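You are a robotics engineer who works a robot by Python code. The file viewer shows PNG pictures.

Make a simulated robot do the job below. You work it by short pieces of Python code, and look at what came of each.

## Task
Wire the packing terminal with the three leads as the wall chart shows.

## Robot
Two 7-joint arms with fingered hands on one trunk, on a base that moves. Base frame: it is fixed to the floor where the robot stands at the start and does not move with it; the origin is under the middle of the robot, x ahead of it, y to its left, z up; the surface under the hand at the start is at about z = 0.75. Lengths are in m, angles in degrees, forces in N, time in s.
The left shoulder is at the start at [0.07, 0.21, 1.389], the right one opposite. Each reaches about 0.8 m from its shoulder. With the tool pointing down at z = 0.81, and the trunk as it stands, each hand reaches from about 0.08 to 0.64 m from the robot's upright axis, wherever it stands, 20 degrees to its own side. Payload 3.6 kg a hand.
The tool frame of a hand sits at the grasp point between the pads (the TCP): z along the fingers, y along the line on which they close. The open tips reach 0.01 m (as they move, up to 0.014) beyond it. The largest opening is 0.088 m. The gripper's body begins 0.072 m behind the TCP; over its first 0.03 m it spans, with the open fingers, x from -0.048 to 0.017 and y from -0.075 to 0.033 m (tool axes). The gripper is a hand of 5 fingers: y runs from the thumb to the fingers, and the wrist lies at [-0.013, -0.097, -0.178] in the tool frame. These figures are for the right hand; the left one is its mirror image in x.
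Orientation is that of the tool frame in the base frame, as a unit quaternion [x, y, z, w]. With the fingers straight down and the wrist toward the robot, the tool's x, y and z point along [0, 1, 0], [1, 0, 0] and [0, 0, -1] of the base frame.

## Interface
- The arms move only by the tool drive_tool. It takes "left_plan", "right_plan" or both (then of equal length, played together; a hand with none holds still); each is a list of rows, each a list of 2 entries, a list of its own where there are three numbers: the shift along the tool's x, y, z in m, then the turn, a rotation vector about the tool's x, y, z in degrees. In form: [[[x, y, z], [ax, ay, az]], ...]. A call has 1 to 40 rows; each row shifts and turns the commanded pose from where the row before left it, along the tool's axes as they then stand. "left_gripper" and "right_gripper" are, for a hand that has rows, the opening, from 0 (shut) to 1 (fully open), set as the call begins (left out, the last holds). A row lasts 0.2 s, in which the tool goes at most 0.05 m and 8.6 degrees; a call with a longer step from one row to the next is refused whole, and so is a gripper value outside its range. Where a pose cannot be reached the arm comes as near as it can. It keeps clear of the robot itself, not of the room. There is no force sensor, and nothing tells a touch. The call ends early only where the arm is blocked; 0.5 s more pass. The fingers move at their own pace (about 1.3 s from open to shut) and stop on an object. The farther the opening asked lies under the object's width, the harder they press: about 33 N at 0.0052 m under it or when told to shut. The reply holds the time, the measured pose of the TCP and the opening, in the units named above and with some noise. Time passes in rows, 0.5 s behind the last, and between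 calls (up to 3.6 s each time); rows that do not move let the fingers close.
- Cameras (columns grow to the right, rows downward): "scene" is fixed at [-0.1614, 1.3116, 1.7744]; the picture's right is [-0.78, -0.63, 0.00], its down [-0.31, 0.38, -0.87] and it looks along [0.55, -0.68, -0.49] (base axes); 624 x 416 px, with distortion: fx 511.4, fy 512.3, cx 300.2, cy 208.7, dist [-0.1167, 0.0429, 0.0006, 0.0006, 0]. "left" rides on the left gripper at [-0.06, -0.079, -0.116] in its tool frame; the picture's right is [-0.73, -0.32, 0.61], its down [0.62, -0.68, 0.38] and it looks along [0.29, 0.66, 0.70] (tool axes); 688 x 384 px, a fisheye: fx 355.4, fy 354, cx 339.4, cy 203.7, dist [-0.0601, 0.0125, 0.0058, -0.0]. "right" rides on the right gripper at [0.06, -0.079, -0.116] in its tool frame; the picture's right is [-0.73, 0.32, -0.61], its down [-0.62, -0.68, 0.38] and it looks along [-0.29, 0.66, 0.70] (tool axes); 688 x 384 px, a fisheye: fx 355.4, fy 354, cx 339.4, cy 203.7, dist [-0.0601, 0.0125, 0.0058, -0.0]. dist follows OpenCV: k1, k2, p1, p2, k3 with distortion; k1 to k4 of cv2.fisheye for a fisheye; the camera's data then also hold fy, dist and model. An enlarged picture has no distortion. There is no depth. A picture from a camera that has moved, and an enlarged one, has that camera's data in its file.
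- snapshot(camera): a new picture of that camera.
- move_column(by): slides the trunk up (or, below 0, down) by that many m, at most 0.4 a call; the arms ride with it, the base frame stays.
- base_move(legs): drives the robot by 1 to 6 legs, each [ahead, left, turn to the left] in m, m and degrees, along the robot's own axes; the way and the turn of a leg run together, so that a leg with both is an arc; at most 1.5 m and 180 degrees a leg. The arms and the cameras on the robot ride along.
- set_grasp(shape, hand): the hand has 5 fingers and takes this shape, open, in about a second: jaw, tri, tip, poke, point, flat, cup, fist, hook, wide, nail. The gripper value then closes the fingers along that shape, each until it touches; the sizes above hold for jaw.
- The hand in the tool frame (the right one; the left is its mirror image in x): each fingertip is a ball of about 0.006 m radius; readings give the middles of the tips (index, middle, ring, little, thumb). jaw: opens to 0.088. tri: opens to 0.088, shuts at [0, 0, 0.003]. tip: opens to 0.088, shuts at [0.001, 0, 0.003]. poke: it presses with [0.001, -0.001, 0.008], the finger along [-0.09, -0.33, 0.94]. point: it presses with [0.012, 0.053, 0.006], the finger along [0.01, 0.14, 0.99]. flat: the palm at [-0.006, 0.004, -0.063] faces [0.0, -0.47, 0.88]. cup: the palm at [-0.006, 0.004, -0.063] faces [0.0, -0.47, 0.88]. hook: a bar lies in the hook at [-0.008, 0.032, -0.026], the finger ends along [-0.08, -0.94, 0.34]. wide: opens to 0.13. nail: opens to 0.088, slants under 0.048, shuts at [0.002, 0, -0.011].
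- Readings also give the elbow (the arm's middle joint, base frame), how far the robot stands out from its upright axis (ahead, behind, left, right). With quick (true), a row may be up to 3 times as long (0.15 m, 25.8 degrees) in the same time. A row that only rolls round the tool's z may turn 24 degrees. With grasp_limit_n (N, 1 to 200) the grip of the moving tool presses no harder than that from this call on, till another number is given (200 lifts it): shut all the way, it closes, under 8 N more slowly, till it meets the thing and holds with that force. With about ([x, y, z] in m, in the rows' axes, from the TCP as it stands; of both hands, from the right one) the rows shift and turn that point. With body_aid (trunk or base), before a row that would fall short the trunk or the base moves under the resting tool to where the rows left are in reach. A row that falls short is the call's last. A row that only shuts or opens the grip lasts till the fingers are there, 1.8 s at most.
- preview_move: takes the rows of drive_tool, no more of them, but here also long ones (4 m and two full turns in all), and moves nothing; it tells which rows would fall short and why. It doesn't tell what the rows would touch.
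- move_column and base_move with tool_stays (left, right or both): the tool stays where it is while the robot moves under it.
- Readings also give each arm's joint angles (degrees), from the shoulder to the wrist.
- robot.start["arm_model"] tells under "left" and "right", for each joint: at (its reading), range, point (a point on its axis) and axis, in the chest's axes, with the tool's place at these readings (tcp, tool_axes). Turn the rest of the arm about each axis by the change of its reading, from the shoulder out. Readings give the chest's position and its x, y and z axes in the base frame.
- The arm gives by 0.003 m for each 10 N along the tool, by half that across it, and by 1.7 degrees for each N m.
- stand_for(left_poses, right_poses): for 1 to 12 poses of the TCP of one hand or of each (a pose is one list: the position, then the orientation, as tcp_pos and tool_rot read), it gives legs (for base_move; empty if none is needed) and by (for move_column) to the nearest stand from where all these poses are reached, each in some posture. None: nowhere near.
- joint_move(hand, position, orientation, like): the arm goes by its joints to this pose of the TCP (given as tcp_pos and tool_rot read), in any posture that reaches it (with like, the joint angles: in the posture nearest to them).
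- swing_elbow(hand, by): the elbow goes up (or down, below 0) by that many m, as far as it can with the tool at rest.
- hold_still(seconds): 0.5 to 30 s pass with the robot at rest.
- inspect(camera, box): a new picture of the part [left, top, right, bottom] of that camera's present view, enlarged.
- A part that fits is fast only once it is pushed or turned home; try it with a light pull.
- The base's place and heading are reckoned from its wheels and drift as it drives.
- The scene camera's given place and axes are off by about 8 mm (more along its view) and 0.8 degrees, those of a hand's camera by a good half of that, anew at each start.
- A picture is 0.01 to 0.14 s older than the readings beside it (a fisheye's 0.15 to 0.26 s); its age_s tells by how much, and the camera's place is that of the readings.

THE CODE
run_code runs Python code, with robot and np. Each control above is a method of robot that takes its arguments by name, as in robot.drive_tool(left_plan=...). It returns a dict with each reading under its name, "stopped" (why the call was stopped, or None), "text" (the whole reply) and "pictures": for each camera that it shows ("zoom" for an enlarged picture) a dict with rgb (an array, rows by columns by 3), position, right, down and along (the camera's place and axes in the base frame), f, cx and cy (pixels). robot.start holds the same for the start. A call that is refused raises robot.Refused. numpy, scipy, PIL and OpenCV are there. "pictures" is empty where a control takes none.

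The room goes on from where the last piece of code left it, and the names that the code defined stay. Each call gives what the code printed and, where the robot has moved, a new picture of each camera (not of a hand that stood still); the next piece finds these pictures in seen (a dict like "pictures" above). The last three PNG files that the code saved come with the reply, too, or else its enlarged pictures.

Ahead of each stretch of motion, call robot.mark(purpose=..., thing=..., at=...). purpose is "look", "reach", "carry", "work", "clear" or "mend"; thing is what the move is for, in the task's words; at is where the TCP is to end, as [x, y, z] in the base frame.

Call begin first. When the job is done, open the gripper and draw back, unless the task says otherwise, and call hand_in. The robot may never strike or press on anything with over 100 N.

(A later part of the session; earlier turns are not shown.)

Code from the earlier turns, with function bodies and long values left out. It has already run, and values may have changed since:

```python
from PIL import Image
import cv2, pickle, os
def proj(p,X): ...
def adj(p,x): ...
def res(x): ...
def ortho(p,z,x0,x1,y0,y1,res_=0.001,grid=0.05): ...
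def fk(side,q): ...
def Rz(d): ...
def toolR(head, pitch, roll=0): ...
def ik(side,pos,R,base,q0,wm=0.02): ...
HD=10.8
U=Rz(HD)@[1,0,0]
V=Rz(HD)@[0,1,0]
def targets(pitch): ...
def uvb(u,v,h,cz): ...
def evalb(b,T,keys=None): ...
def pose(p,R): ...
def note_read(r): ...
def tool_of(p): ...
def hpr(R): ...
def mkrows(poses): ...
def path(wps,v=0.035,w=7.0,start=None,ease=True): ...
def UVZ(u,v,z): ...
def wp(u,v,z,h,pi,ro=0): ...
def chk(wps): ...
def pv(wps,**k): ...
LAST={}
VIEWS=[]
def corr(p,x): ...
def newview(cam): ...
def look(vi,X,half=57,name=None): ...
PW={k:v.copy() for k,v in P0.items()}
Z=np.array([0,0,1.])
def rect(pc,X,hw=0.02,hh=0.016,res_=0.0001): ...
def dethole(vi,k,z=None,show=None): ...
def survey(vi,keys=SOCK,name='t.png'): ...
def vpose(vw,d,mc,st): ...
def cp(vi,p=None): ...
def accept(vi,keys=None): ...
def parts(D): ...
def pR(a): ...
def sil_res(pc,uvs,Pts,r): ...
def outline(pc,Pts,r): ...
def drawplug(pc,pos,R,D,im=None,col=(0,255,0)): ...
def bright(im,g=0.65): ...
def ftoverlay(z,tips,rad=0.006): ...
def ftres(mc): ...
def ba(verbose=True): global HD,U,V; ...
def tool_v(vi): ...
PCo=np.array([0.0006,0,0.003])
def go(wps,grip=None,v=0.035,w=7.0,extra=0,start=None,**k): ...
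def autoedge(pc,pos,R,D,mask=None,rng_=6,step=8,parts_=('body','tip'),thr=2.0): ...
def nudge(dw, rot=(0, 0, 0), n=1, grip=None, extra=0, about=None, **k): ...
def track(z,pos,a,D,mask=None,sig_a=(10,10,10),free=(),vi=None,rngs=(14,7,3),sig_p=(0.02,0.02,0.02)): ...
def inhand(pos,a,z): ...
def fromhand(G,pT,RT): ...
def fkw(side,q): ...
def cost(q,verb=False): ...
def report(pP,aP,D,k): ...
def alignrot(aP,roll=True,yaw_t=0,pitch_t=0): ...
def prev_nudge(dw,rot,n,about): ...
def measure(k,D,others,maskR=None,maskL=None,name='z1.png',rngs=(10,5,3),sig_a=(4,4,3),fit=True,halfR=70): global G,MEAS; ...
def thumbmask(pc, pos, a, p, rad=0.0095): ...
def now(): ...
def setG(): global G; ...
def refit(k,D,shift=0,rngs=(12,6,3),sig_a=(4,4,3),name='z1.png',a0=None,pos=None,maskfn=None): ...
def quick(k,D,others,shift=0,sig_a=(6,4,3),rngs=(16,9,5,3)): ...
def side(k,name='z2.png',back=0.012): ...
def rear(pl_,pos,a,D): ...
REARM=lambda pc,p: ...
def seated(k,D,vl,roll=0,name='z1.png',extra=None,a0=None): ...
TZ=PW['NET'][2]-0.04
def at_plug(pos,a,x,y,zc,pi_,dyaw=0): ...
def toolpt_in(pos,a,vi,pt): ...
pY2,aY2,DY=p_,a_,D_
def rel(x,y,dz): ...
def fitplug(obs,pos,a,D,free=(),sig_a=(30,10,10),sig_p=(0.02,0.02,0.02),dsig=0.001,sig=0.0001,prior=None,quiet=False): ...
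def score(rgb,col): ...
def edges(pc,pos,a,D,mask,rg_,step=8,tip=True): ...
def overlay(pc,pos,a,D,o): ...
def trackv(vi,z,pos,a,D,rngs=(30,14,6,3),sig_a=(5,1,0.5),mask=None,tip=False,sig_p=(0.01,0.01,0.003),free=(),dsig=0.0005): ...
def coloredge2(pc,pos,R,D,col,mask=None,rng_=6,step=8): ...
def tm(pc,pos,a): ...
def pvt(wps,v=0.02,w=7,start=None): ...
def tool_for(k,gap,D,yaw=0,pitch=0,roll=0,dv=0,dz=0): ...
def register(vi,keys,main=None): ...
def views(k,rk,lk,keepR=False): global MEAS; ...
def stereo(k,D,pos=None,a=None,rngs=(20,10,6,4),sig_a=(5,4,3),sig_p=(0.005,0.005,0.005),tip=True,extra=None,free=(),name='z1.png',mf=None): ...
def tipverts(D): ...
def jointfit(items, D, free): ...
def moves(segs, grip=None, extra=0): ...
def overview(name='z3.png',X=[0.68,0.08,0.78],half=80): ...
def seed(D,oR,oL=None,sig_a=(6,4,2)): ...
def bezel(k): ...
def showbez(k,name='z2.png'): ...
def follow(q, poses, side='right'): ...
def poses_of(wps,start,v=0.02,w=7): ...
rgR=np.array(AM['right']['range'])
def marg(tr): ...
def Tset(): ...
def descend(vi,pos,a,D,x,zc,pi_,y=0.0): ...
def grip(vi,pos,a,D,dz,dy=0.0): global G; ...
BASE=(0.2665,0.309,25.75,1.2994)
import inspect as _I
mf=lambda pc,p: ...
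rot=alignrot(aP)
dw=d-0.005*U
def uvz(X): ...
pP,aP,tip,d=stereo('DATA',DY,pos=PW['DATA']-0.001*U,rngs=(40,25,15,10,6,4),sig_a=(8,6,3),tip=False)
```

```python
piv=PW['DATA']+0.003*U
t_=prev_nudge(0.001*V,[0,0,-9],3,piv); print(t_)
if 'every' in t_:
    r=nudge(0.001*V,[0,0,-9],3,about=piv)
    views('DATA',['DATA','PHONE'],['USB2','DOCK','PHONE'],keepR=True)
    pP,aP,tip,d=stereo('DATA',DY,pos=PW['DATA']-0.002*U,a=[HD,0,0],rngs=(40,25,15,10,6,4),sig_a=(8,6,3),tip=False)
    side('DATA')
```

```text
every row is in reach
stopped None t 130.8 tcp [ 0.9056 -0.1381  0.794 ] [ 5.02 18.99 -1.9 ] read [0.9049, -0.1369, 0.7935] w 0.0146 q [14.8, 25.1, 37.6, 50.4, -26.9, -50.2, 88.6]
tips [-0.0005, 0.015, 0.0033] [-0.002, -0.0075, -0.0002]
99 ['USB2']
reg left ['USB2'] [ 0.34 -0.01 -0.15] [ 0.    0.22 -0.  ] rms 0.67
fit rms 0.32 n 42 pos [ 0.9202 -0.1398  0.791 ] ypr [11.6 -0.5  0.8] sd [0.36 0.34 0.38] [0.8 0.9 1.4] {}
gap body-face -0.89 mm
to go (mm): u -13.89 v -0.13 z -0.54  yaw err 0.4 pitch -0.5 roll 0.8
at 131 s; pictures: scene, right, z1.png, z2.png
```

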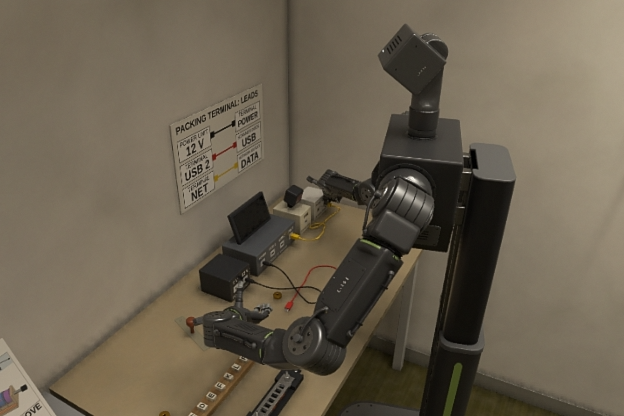

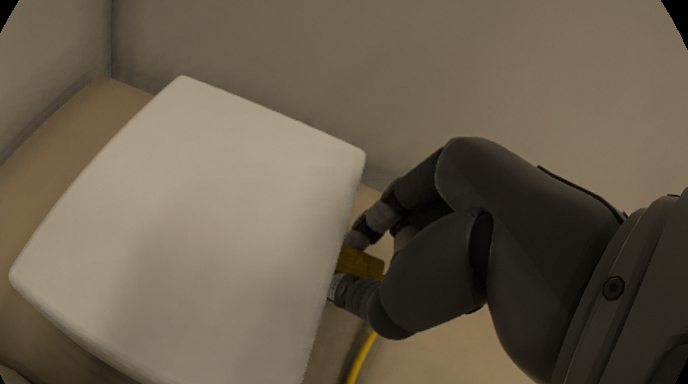

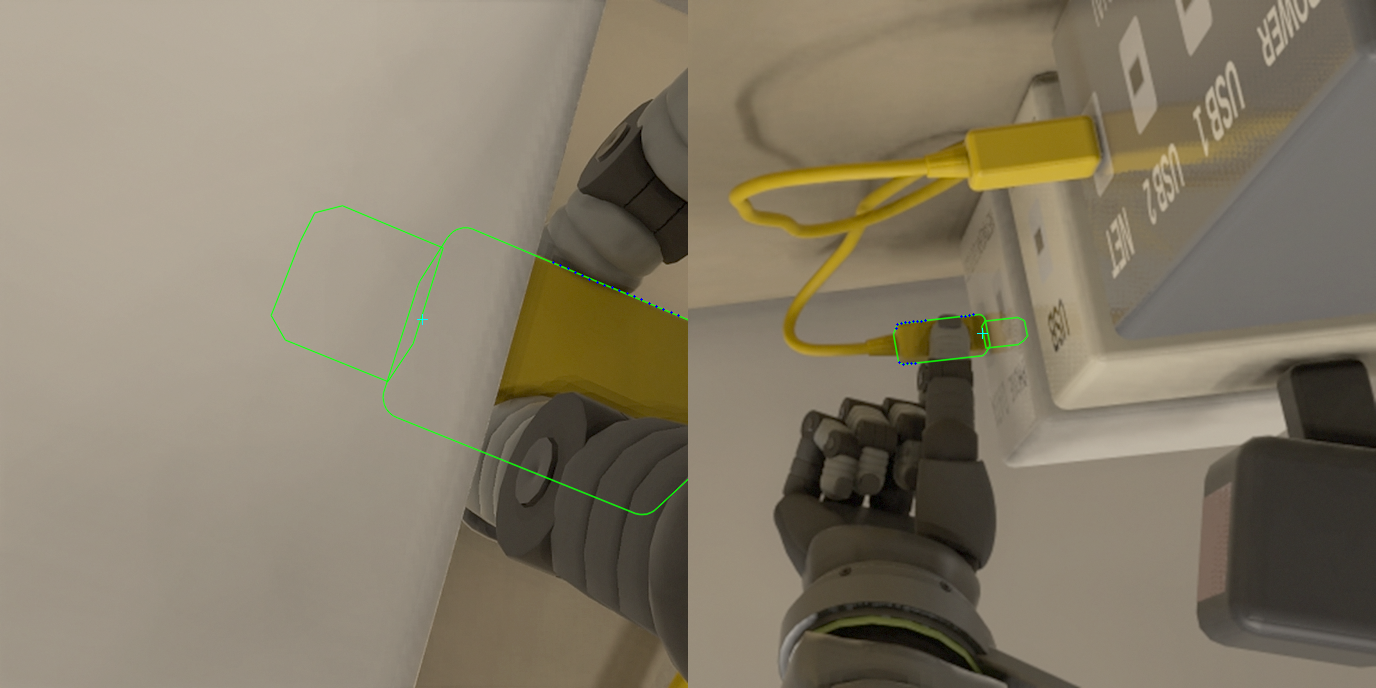

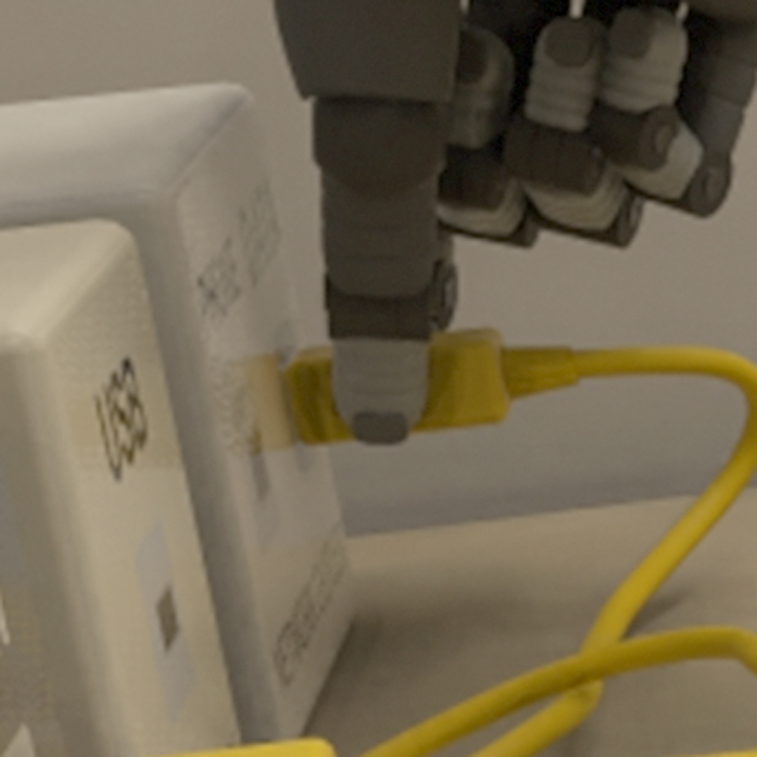

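```python
vl=newview('left'); survey(vl,['5V','USB1','USB2','DOCK','PHONE'],name='t3.png'); register(vl,['5V','USB1','USB2','DOCK','PHONE'],'DATA')
if os.path.exists('t3.png'): os.remove('t3.png')
seated('DATA',DY,vl,name='z1.png'); seated('NET',DY,vl,name='z2.png')
```

```text
100 ['5V', 'USB1', 'USB2']
reg left ['5V', 'USB1', 'USB2'] [1.01 0.72 0.12] [0.07 0.18 0.02] rms 0.74
fit rms 0.90 n 63 pos [ 0.9205 -0.14    0.7904] ypr [11.3 -0.3  0.5] sd [0.18 0.2  0.15] [0.7 0.5 0.7] {}
fit rms 0.66 n 56 pos [ 0.9207 -0.14    0.7906] ypr [11.6 -0.7  1.1] sd [0.2  0.2  0.15] [0.7 0.5 0.7] {}
DATA gap -1.30 mm dz 0.01
fit rms 0.75 n 90 pos [0.8666 0.1275 0.7907] ypr [11.9 -0.8  0. ] sd [0.14 0.2  0.1 ] [0.6 0.3 0.4] {}
fit rms 0.35 n 83 pos [0.8662 0.1275 0.7907] ypr [12.2 -0.8  0.1] sd [0.14 0.2  0.09] [0.6 0.3 0.4] {}
NET gap 0.25 mm dz 0.17
at 131 s; pictures: z1.png, z2.png
```

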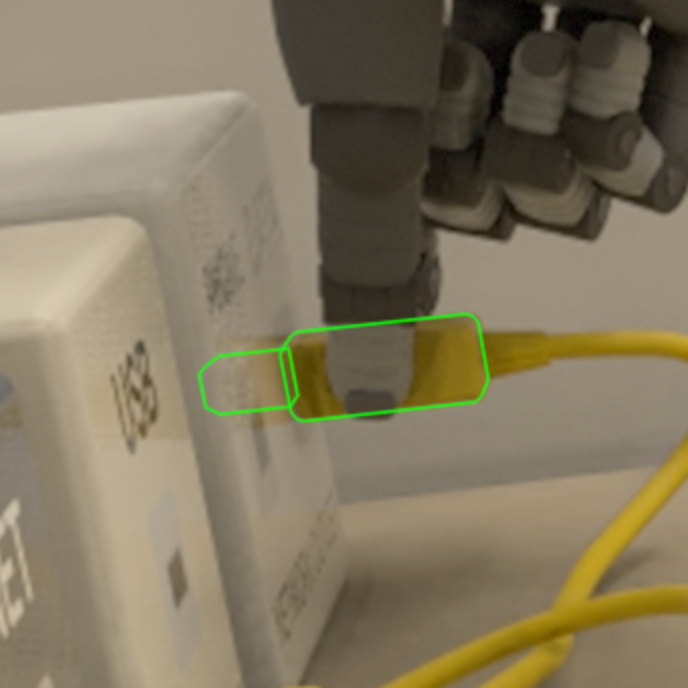

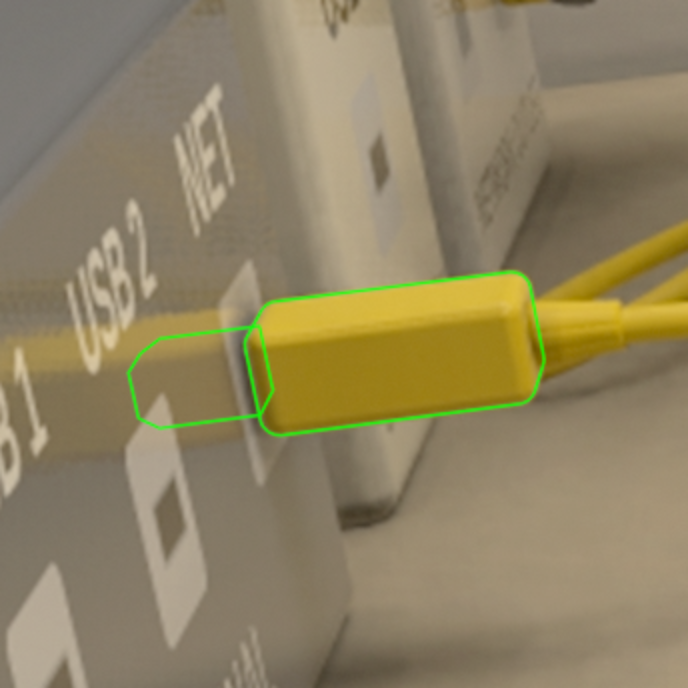

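```python
p0,_=now()
robot.mark(purpose='work',thing='light pull on yellow plug in DATA',at=[float(a) for a in p0-0.003*U])
r=moves([(-0.0115*U-0.001*V,3)])
vl=newview('left'); survey(vl,['5V','USB1','USB2','DOCK','PHONE'],name='t3.png'); register(vl,['5V','USB1','USB2','DOCK','PHONE'],'DATA')
if os.path.exists('t3.png'): os.remove('t3.png')
seated('DATA',DY,vl,name='z1.png'); MEAS['vl']=vl; side('DATA')
```

```text
stopped None t 132.0 moved uvz [-5.9  1.  -0.9] [ 5.56 19.21 -1.9 ] w 0.0151 q [12.5, 24.2, 38.4, 53.9, -25.4, -50.7, 87.3]
tips [0.0005, 0.0138, 0.0027] [0.0041, -0.0079, 0.0005]
101 ['5V', 'USB1', 'USB2', 'DOCK']
reg left ['5V', 'USB1', 'USB2', 'DOCK'] [0.19 0.13 0.14] [ 0.01  0.09 -0.01] rms 0.42
fit rms 1.04 n 58 pos [ 0.9193 -0.14    0.7906] ypr [10.9 -1.5  0.9] sd [0.23 0.2  0.18] [0.7 0.5 0.8] {}
fit rms 0.71 n 54 pos [ 0.9191 -0.14    0.7903] ypr [10.6 -0.7  1.7] sd [0.21 0.2  0.15] [0.7 0.4 0.7] {}
DATA gap 0.25 mm dz -0.23
at 132 s; pictures: scene, right, z1.png, z2.png
```

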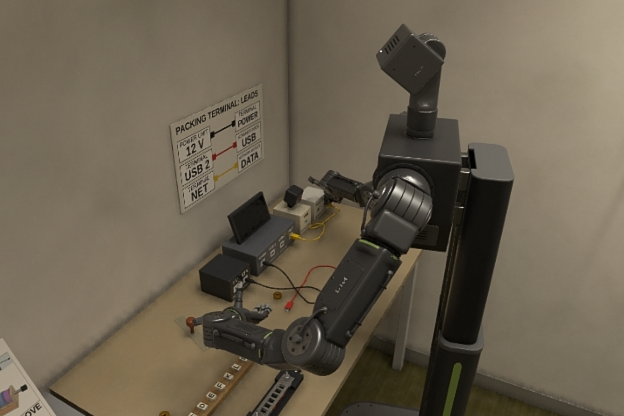

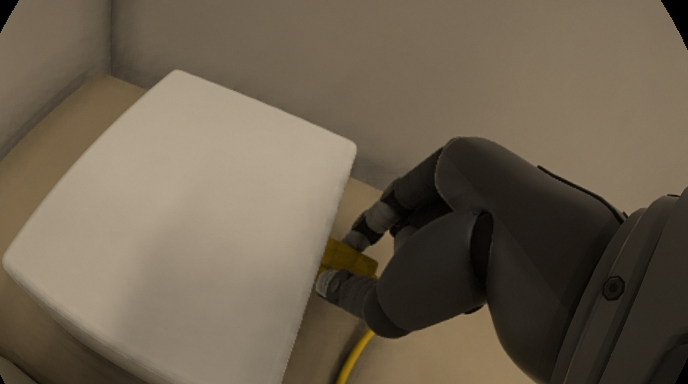

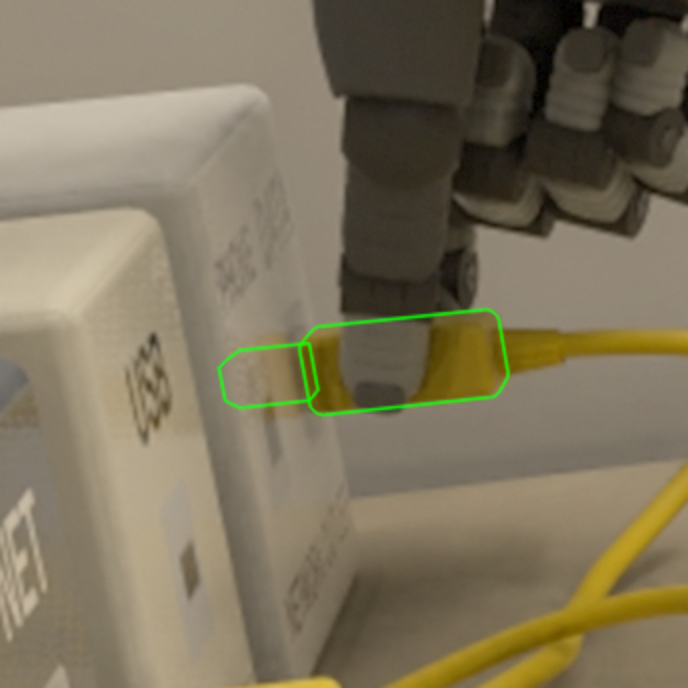

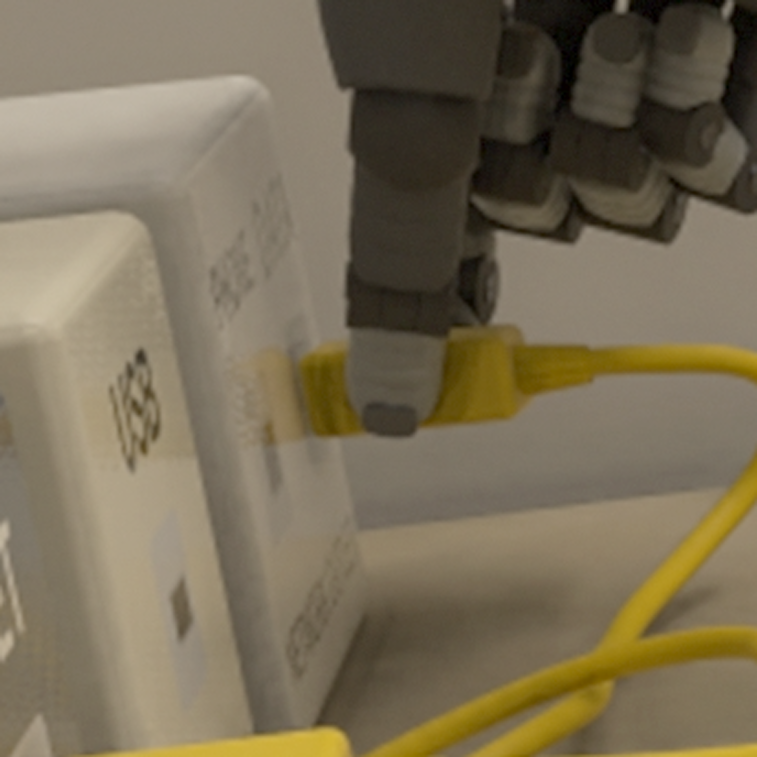

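```python
z=robot.inspect(camera='scene',box=[220,200,370,330])['pictures']['zoom']; Image.fromarray(bright(z['rgb'])).resize((1248,int(1248*z['rgb'].shape[0]/z['rgb'].shape[1]))).save('z1.png')
p=robot.snapshot(camera='left')['pictures']['left']; Image.fromarray(bright(p['rgb'])[::-1,::-1]).resize((1376,768)).save('z2.png')
```

```text
at 132 s; pictures: z1.png, z2.png
```

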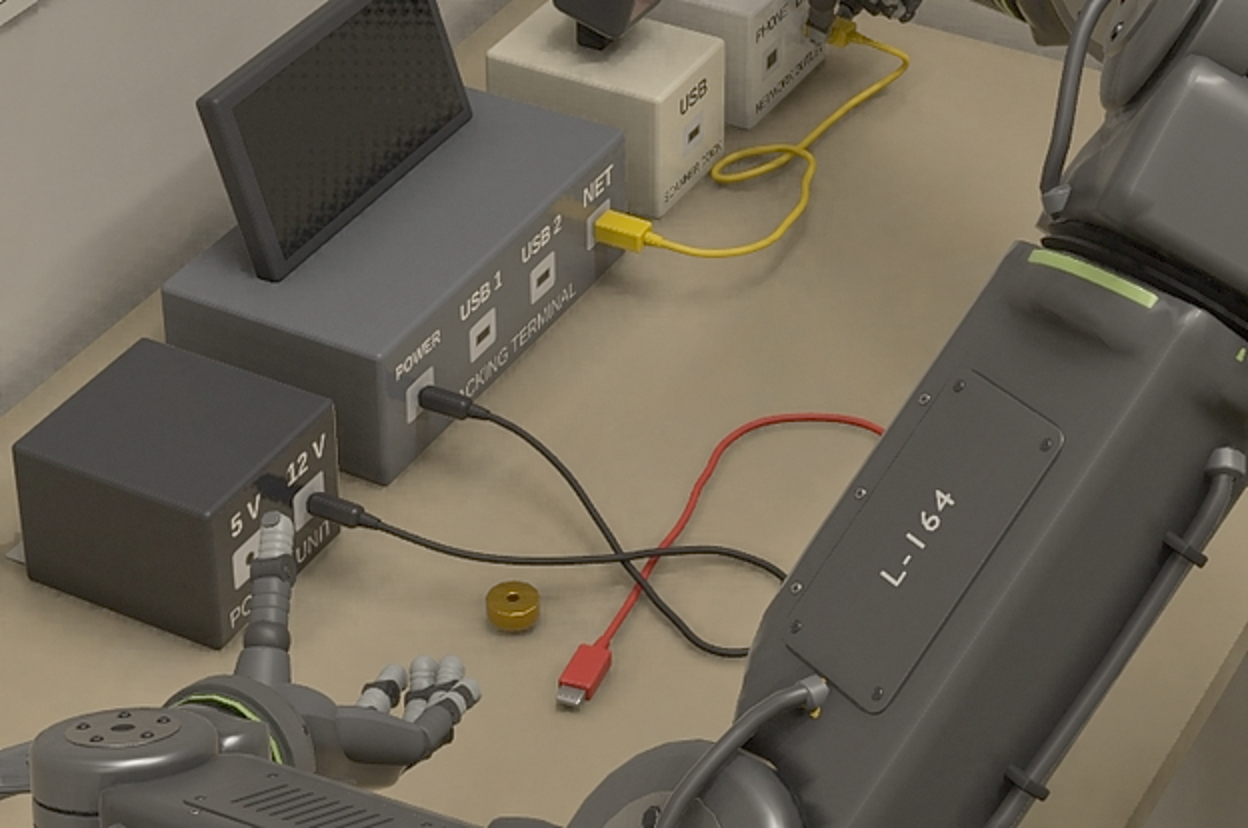

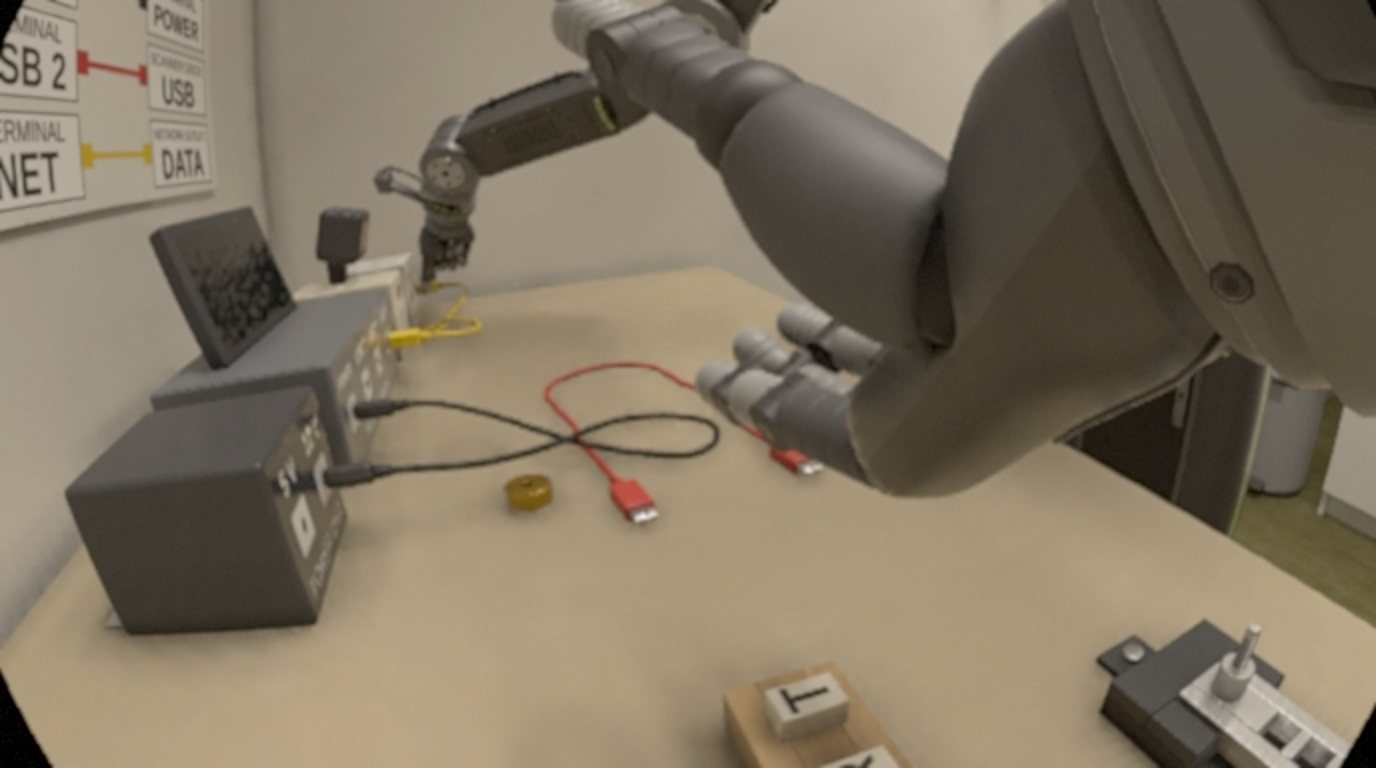

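```python
DR=dict(L=0.030,W=0.018,H=0.0100,r=0.002,tl=0.012,tw=0.012,th=0.0045,ch=0.001,cl=0.002,round=False,col='r')
vlr=vl
R1p=np.array([0.646,0.394,TZ+0.005])+Rz(107)@[0.015,0,0]; R1a=np.array([107.,0,0])
R2p=np.array([0.551,0.363,TZ+0.005])+Rz(107)@[0.015,0,0]; R2a=np.array([107.,0,0])
ims=[]
zs1=[]
for P_,A_ in ((R1p,R1a),(R2p,R2a)):
    z=look(vlr,P_-Rz(107)@[0.01,0,0],half=30); zs1.append(z); ims.append(bright(drawplug(cp(vlr,z),P_,pR(A_),DR)))
Image.fromarray(np.hstack(ims)).save('z1.png')
im=ortho(cp(vlr),TZ+0.002,0.45,0.93,-0.2,0.5,0.0006); Image.fromarray(bright(im)).save('z2.png')
```

```text
at 132 s; pictures: z1.png, z2.png
```

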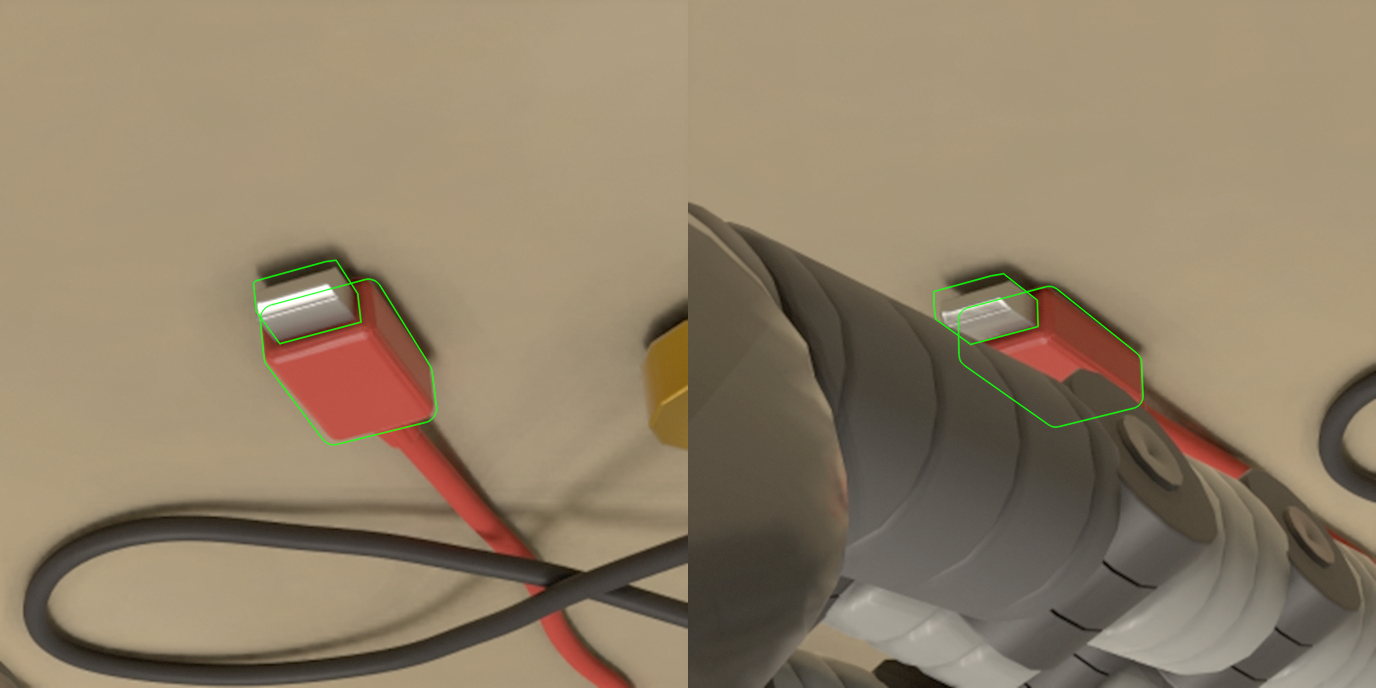

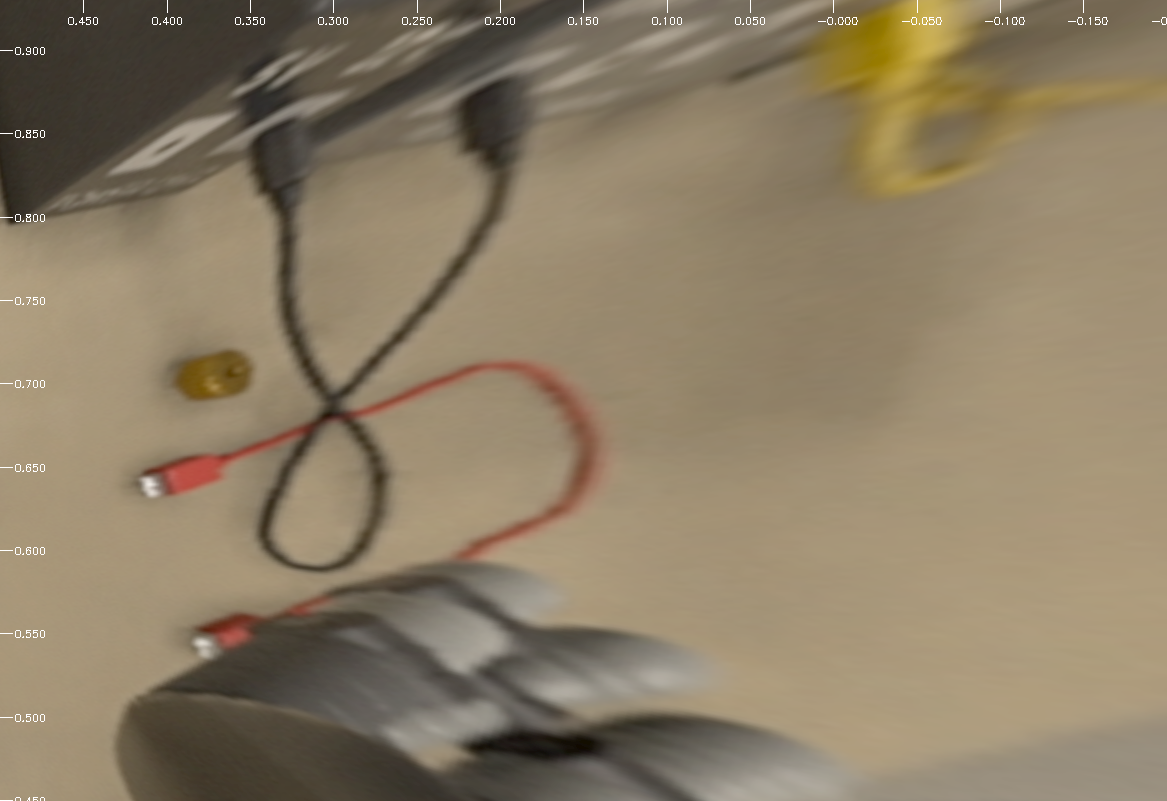

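```python
print(PCo); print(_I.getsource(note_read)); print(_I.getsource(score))
R1p,R1a,im,D1=trackv(vlr,zs1[0],R1p,R1a,DR,rngs=(10,6,4),sig_a=(5,0.5,0.5),tip=False,sig_p=(0.01,0.01,0.0005),free=('L','W','H','r'),dsig=0.001)
Image.fromarray(cv2.resize(im[200:500,200:500],None,fx=3,fy=3,interpolation=cv2.INTER_CUBIC)).save('z1.png')
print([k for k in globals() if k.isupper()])
```

```text
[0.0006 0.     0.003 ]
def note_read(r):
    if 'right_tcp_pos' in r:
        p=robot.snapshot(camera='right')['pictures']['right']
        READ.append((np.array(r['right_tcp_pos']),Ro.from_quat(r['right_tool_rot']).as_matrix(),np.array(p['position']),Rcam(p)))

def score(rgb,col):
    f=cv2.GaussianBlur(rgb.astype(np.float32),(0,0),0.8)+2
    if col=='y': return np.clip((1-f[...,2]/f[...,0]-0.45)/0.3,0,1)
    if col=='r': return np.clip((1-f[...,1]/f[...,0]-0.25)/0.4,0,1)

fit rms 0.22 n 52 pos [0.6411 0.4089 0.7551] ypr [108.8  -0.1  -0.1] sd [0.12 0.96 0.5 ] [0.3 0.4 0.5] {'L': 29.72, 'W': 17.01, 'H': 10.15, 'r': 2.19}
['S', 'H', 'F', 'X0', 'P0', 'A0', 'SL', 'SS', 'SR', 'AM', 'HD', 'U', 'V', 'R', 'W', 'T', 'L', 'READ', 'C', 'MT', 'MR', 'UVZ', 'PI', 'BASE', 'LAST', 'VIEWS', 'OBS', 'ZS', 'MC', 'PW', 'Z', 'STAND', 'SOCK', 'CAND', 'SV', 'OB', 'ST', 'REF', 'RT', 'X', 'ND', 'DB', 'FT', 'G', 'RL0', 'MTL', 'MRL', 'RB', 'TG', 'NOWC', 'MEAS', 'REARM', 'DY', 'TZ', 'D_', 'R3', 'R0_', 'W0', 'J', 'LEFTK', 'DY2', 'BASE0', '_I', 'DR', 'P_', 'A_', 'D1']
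at 132 s; pictures: z1.png
```

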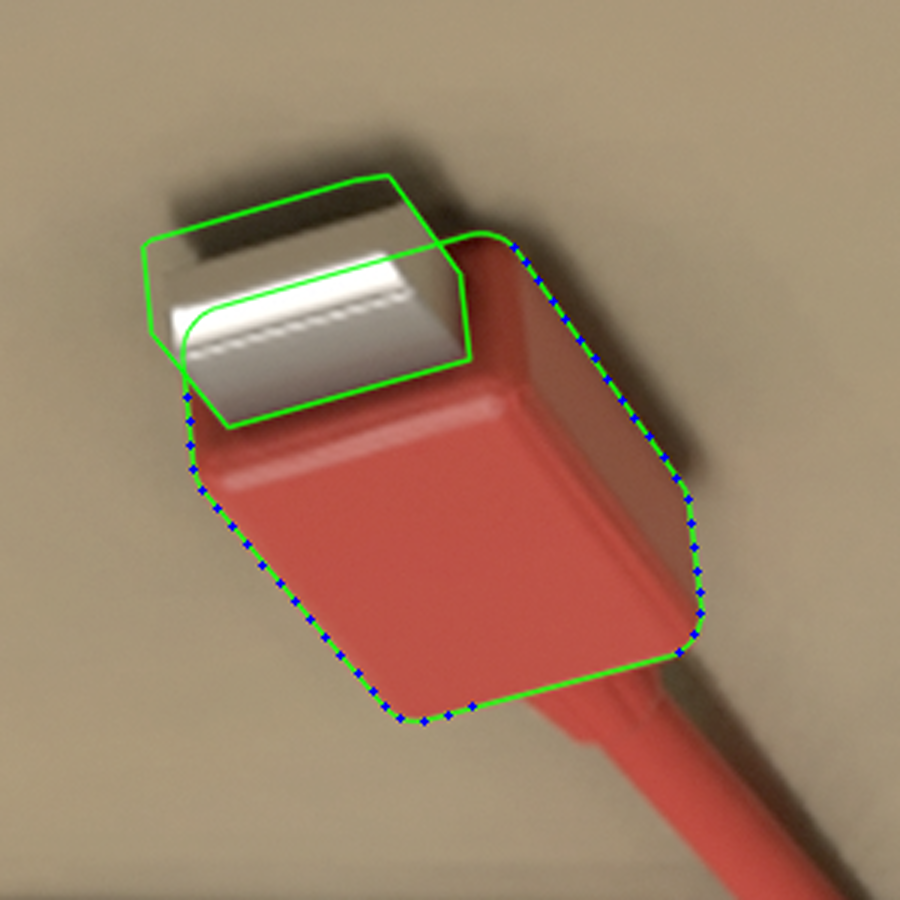

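```python
DR.update(L=0.030,W=0.017,H=0.0098,r=0.0021,tl=0.010)
q0=LAST['r']['right_joint angles']; st=now(); print(q0, uvz(st[0]), hpr(st[1]), LAST['r']['chest position'], BASE)
print(rgR)
hov=at_plug(R1p,R1a,-0.0175-0.012,0,0.045,26); print(hov, uvz(hov[:3]))
u0,v0,z0=uvz(st[0]); h0,p0_,r0_=hpr(st[1])
for ro_,pm in ((0,26),(8,20),(12,15),(15,10),(-8,26),(0,35),(20,20)):
    W_=[wp(u0-0.012,v0,z0+0.035,h0,p0_+2,r0_), wp(0.80,-0.26,0.86,15,24,ro_/3), wp(0.74,-0.05,0.87,50,pm,ro_), wp(0.71,0.13,0.85,85,pm*0.5+13,ro_*0.7), hov]
    tr=follow(q0,poses_of(W_,st,0.035,7)); m=marg(tr)
    print(ro_,pm,len(tr),m[0].round(0),round(m[1],4),round(m[2],1),tr[-1][0].round(0),'q6 max',max(q[5] for q,e in tr).round(1))
```

```text
[12.5, 24.2, 38.4, 53.9, -25.4, -50.7, 87.3] [ 0.8556 -0.3102  0.7931] [ 5.5594 19.2057 -1.903 ] [0.2681, 0.3084, 1.2985] (0.2665, 0.309, 25.75, 1.2994)
[[ -66.  170.]
 [ -23.  147.]
 [-147.  147.]
 [   2.  144.]
 [-164.  164.]
 [ -81.   81.]
 [-172.  172.]]
[np.float64(0.6511610105952141), np.float64(0.37920783267405345), np.float64(0.7975893424179288), np.float64(108.78668813583009), 26, 0] [0.7124 0.2456 0.7976]
0 26 20 [ 30.  25. 104.  17. 141.  20.  87.] 0.0 13.4 [-20.  12. -16. 107.  11. -41.  32.] q6 max -41.0
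8 20 20 [ 35.  27. 103.  17. 141.  12.  87.] 0.0 13.4 [-20.   9. -13. 107.  12. -42.  27.] q6 max -41.7
12 15 20 [ 37.  28. 102.  17. 141.   3.  87.] 0.0 13.4 [-21.   9. -13. 107.  12. -42.  27.] q6 max -41.7
15 10 20 [ 39.  35. 102.  17. 141.   0.  87.] 0.0 13.6 [-15.  24. -27. 107.   5. -39.  51.] q6 max -39.3
-8 26 20 [ 27.  23. 104.  18. 141.  21.  87.] 0.0 13.4 [-18.  17. -20. 107.   9. -40.  40.] q6 max -38.7
0 35 20 [ 28.  25. 104.  19. 141.  20.  87.] 0.0 13.3 [-20.  13. -16. 107.  11. -41.  32.] q6 max -40.1
20 20 20 [ 40.  27. 101.  19. 141.   0.  87.] 0.0 13.6 [-21.   6. -10. 107.  14. -42.  22.] q6 max -42.5
at 132 s; pictures: none, as the robot has not moved
```

```python
W_=[wp(u0-0.012,v0,z0+0.035,h0,p0_+2,r0_), wp(0.80,-0.26,0.86,15,24,0), wp(0.74,-0.05,0.87,50,26,0), wp(0.71,0.13,0.85,85,26,0), hov]
n,t_=pvt(W_,0.035,7); print(n,t_)
if 'every' in t_:
    robot.mark(purpose='clear',thing='yellow plug in DATA',at=[float(a) for a in W_[0][:3]])
    rows=[[[0,0,0],[0,0,0]]]+path(W_[:1],v=0.02,w=7)
    r=robot.drive_tool(right_plan=rows,right_gripper=0.32); LAST['r']=r
    print(r['stopped'],r['right_width'],r['right_fingertips'])
    n,t_=pvt(W_[1:],0.035,7); print(n,t_)
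    if 'every' in t_:
        robot.mark(purpose='reach',thing='first plug of the red lead',at=[float(a) for a in at_plug(R1p,R1a,-0.0175,0,0.008,26)[:3]])
        r=go(W_[1:],v=0.035,w=7,extra=1)
```

```text
20 every row is in reach
None 0.0299 [[-0.0001, 0.0204, 0.0026], [-0.0071, -0.0034, -0.0398], [-0.0201, -0.0065, -0.0454], [-0.031, -0.0067, -0.0534], [-0.0002, -0.0196, 0.0015]]
19 every row is in reach
stopped None t 139.1 tcp [0.6515 0.3791 0.7955] [108.62  25.86  -0.26] read [0.6496, 0.3786, 0.7947] w 0.0298 q [-16.2, 21.1, -24.1, 106.6, 5.8, -38.9, 47.1] chest 1.2994
tips [-0.0001, 0.0204, 0.0026] [-0.0002, -0.0196, 0.0015]
at 139 s; pictures: scene, right
```

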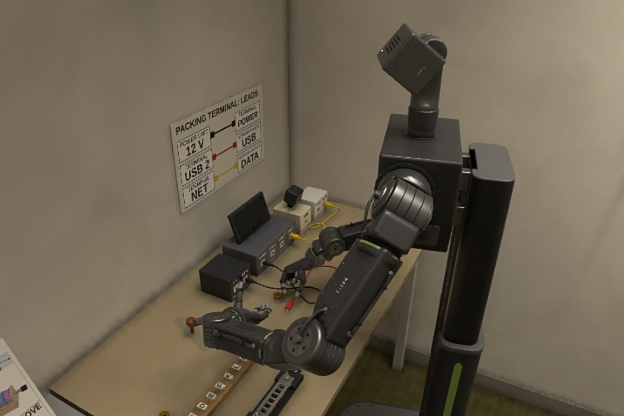

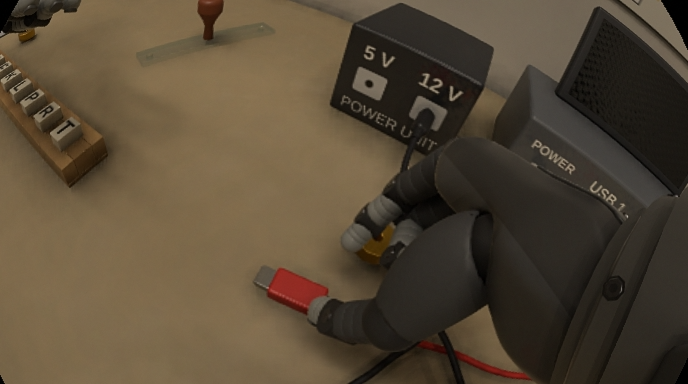

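```python
vr=newview('right'); VIEWS[vr]['s']=2
survey(vr,['5V','USB1'],name='t3.png'); register(vr,['5V','USB1'],'5V')
vl=newview('left'); survey(vl,['5V','USB1','USB2','DOCK','PHONE'],name='t3.png'); register(vl,['5V','USB1','USB2','DOCK','PHONE'],'5V')
if os.path.exists('t3.png'): os.remove('t3.png')
zr=look(vr,R1p+pR(R1a)@[-0.01,0,0],half=60); zl=look(vl,R1p+pR(R1a)@[-0.01,0,0.015],half=40)
pcr,pcl=cp(vr,zr),cp(vl,zl)
pos,a=R1p.copy(),R1a.copy()
for rg_ in (30,14,6,4):
    oR=edges(pcr,pos,a,DR,tm(pcr,pos,a),rg_,tip=True); oL=edges(pcl,pos,a,DR,None,max(3,rg_//2),step=4,tip=False)
    pos,a,D1=fitplug([(pcr,oR),(pcl,oL)],pos,a,DR,sig_a=(5,1,1),sig_p=(0.01,0.01,0.003),prior=(R1p,R1a),sig=0.0001 if rg_<10 else 0.0005,free=('W','H','L','tl','r') if rg_==4 else (),quiet=rg_>4)
Image.fromarray(np.hstack([overlay(pcr,pos,a,D1,oR),overlay(pcl,pos,a,D1,oL)[::-1,::-1]])).save('z1.png')
print('bottom',pos[2]-D1['H']/2,TZ)
seated('DATA',DY,vl,name='z2.png')
```

```text
102 ['5V']
reg right ['5V'] [-0.09  0.5   0.17] [-0.08 -0.01  0.  ] rms 0.18
103 ['5V', 'USB1', 'USB2', 'DOCK', 'PHONE']
reg left ['5V', 'USB1', 'USB2', 'DOCK', 'PHONE'] [ 0.3  -0.5  -0.91] [-0.05  0.06  0.02] rms 0.48
fit rms 0.49 n 178 pos [0.641  0.4092 0.756 ] ypr [108.6  -0.2  -1.9] sd [0.03 0.04 0.06] [0.1 0.2 0.6] {'W': 16.94, 'H': 9.95, 'L': 29.65, 'tl': 10.28, 'r': 2.0}
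bottom 0.7509743190798188 0.7501559829671047
fit rms 0.57 n 64 pos [ 0.9195 -0.14    0.7902] ypr [11.3 -0.7  0.9] sd [0.19 0.2  0.14] [0.7 0.4 0.6] {}
fit rms 0.42 n 60 pos [ 0.9194 -0.14    0.7902] ypr [11.4 -0.7  1. ] sd [0.21 0.2  0.14] [0.7 0.4 0.6] {}
DATA gap -0.09 mm dz -0.34
at 139 s; pictures: z1.png, z2.png
```

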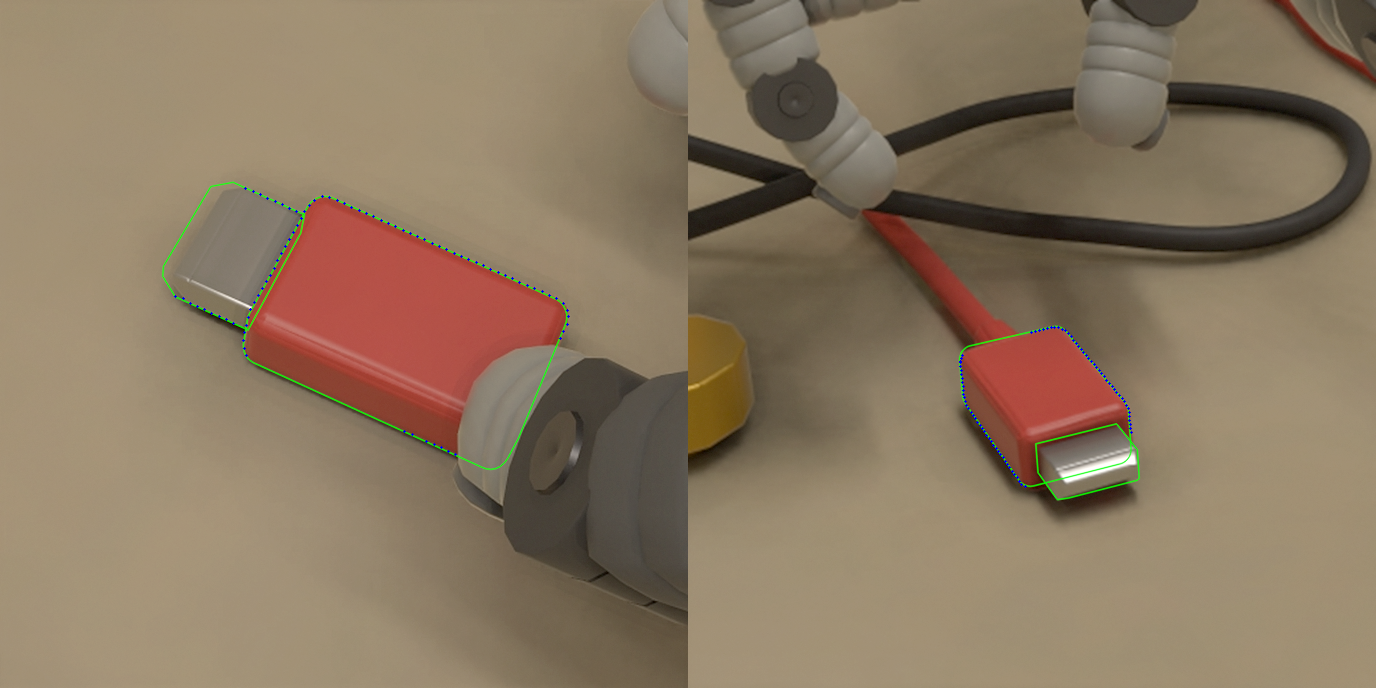

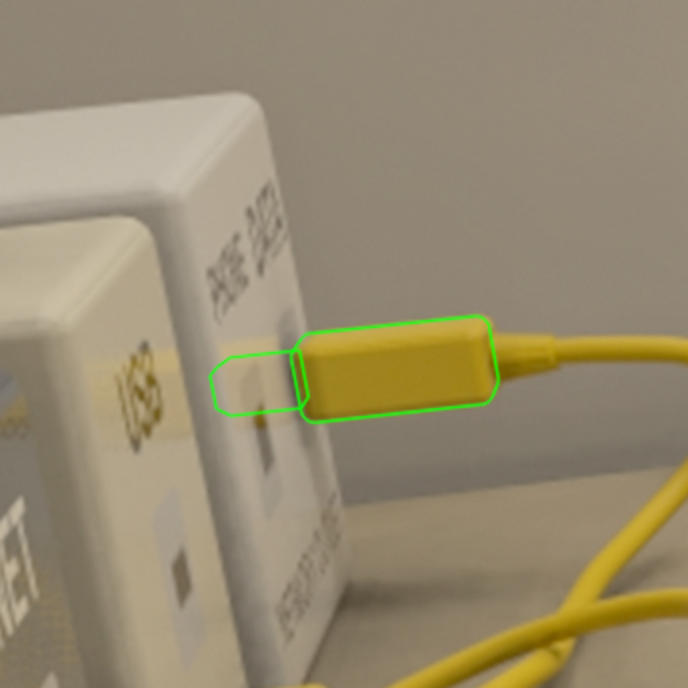

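```python
R1p,R1a=pos.copy(),a.copy(); DR.update(W=0.017,H=0.0099,L=0.0298,tl=0.010,r=0.002)
tT,tR=tool_v(vr); ft=np.array(LAST['r']['right_fingertips'])
zl2=look(vl,tT,half=40); pc2=cp(vl,zl2); im=bright(zl2['rgb'])
zr2=look(vr,tT,half=90); pc3=cp(vr,zr2); im3=bright(zr2['rgb'])
for pc,I in ((pc2,im),(pc3,im3)):
  for i in (0,4):
    X=tT+tR@ft[i]; q=proj(pc,X); rad=0.006*pc['f']/((X-pc['position'])@pc['along'])
    cv2.circle(I,(int(round(q[0])),int(round(q[1]))),int(round(rad)),(0,255,0),1); q2=proj(pc,X-[0,0,0.01]); cv2.line(I,tuple(int(round(x)) for x in q),tuple(int(round(x)) for x in q2),(255,0,0),1)
    print(i,X,rad)
Image.fromarray(np.hstack([im3,im[::-1,::-1]])).save('z1.png')
```

```text
0 [0.6701 0.387  0.7927] 41.77857943100068
4 [0.6324 0.3737 0.7935] 40.140107405965814
0 [0.6701 0.387  0.7927] 43.17689432269653
4 [0.6324 0.3737 0.7935] 51.37853484634348
at 139 s; pictures: z1.png
```

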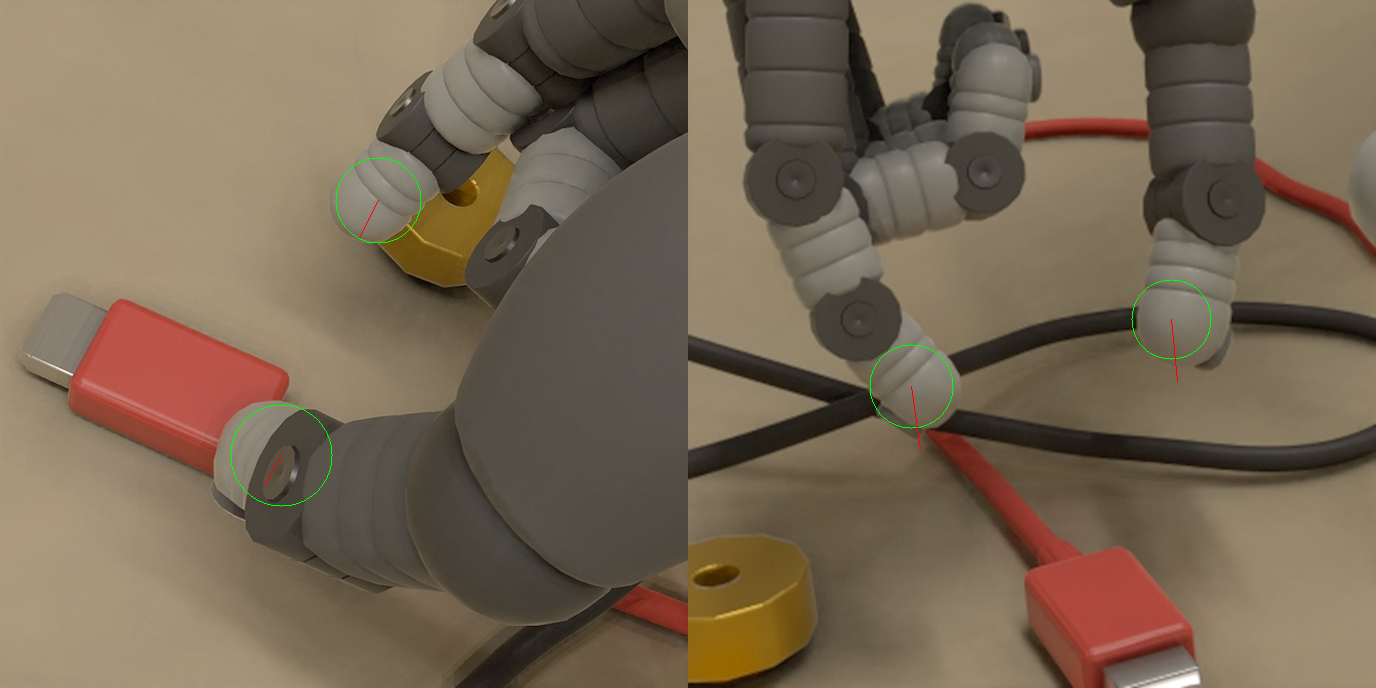

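```python
zb=R1p[2]-DR['H']/2-TZ
v2,p2,a2=descend(vr,R1p,R1a,DR,-0.0165,zb+0.0095,26)
```

```text
stopped None t 140.3 tcp [0.6493 0.3917 0.7642] [108.56  25.91  -0.28] read [0.6478, 0.3922, 0.7635] w 0.0298 q [-14.5, 17.6, -25.2, 98.7, 3.8, -33.9, 46.4] chest 1.2994
tips [-0.0001, 0.0204, 0.0026] [-0.0002, -0.0196, 0.0015]
fit rms 0.34 n 94 pos [0.6422 0.4111 0.753 ] ypr [108.2   0.5  -1.7] sd [0.15 0.07 0.28] [0.3 0.4 0.9] {}
pinch in plug frame [-0.0183 -0.0004  0.0082] above table 13.2 yaw diff 0.3
at 140 s; pictures: scene, right, z1.png
```

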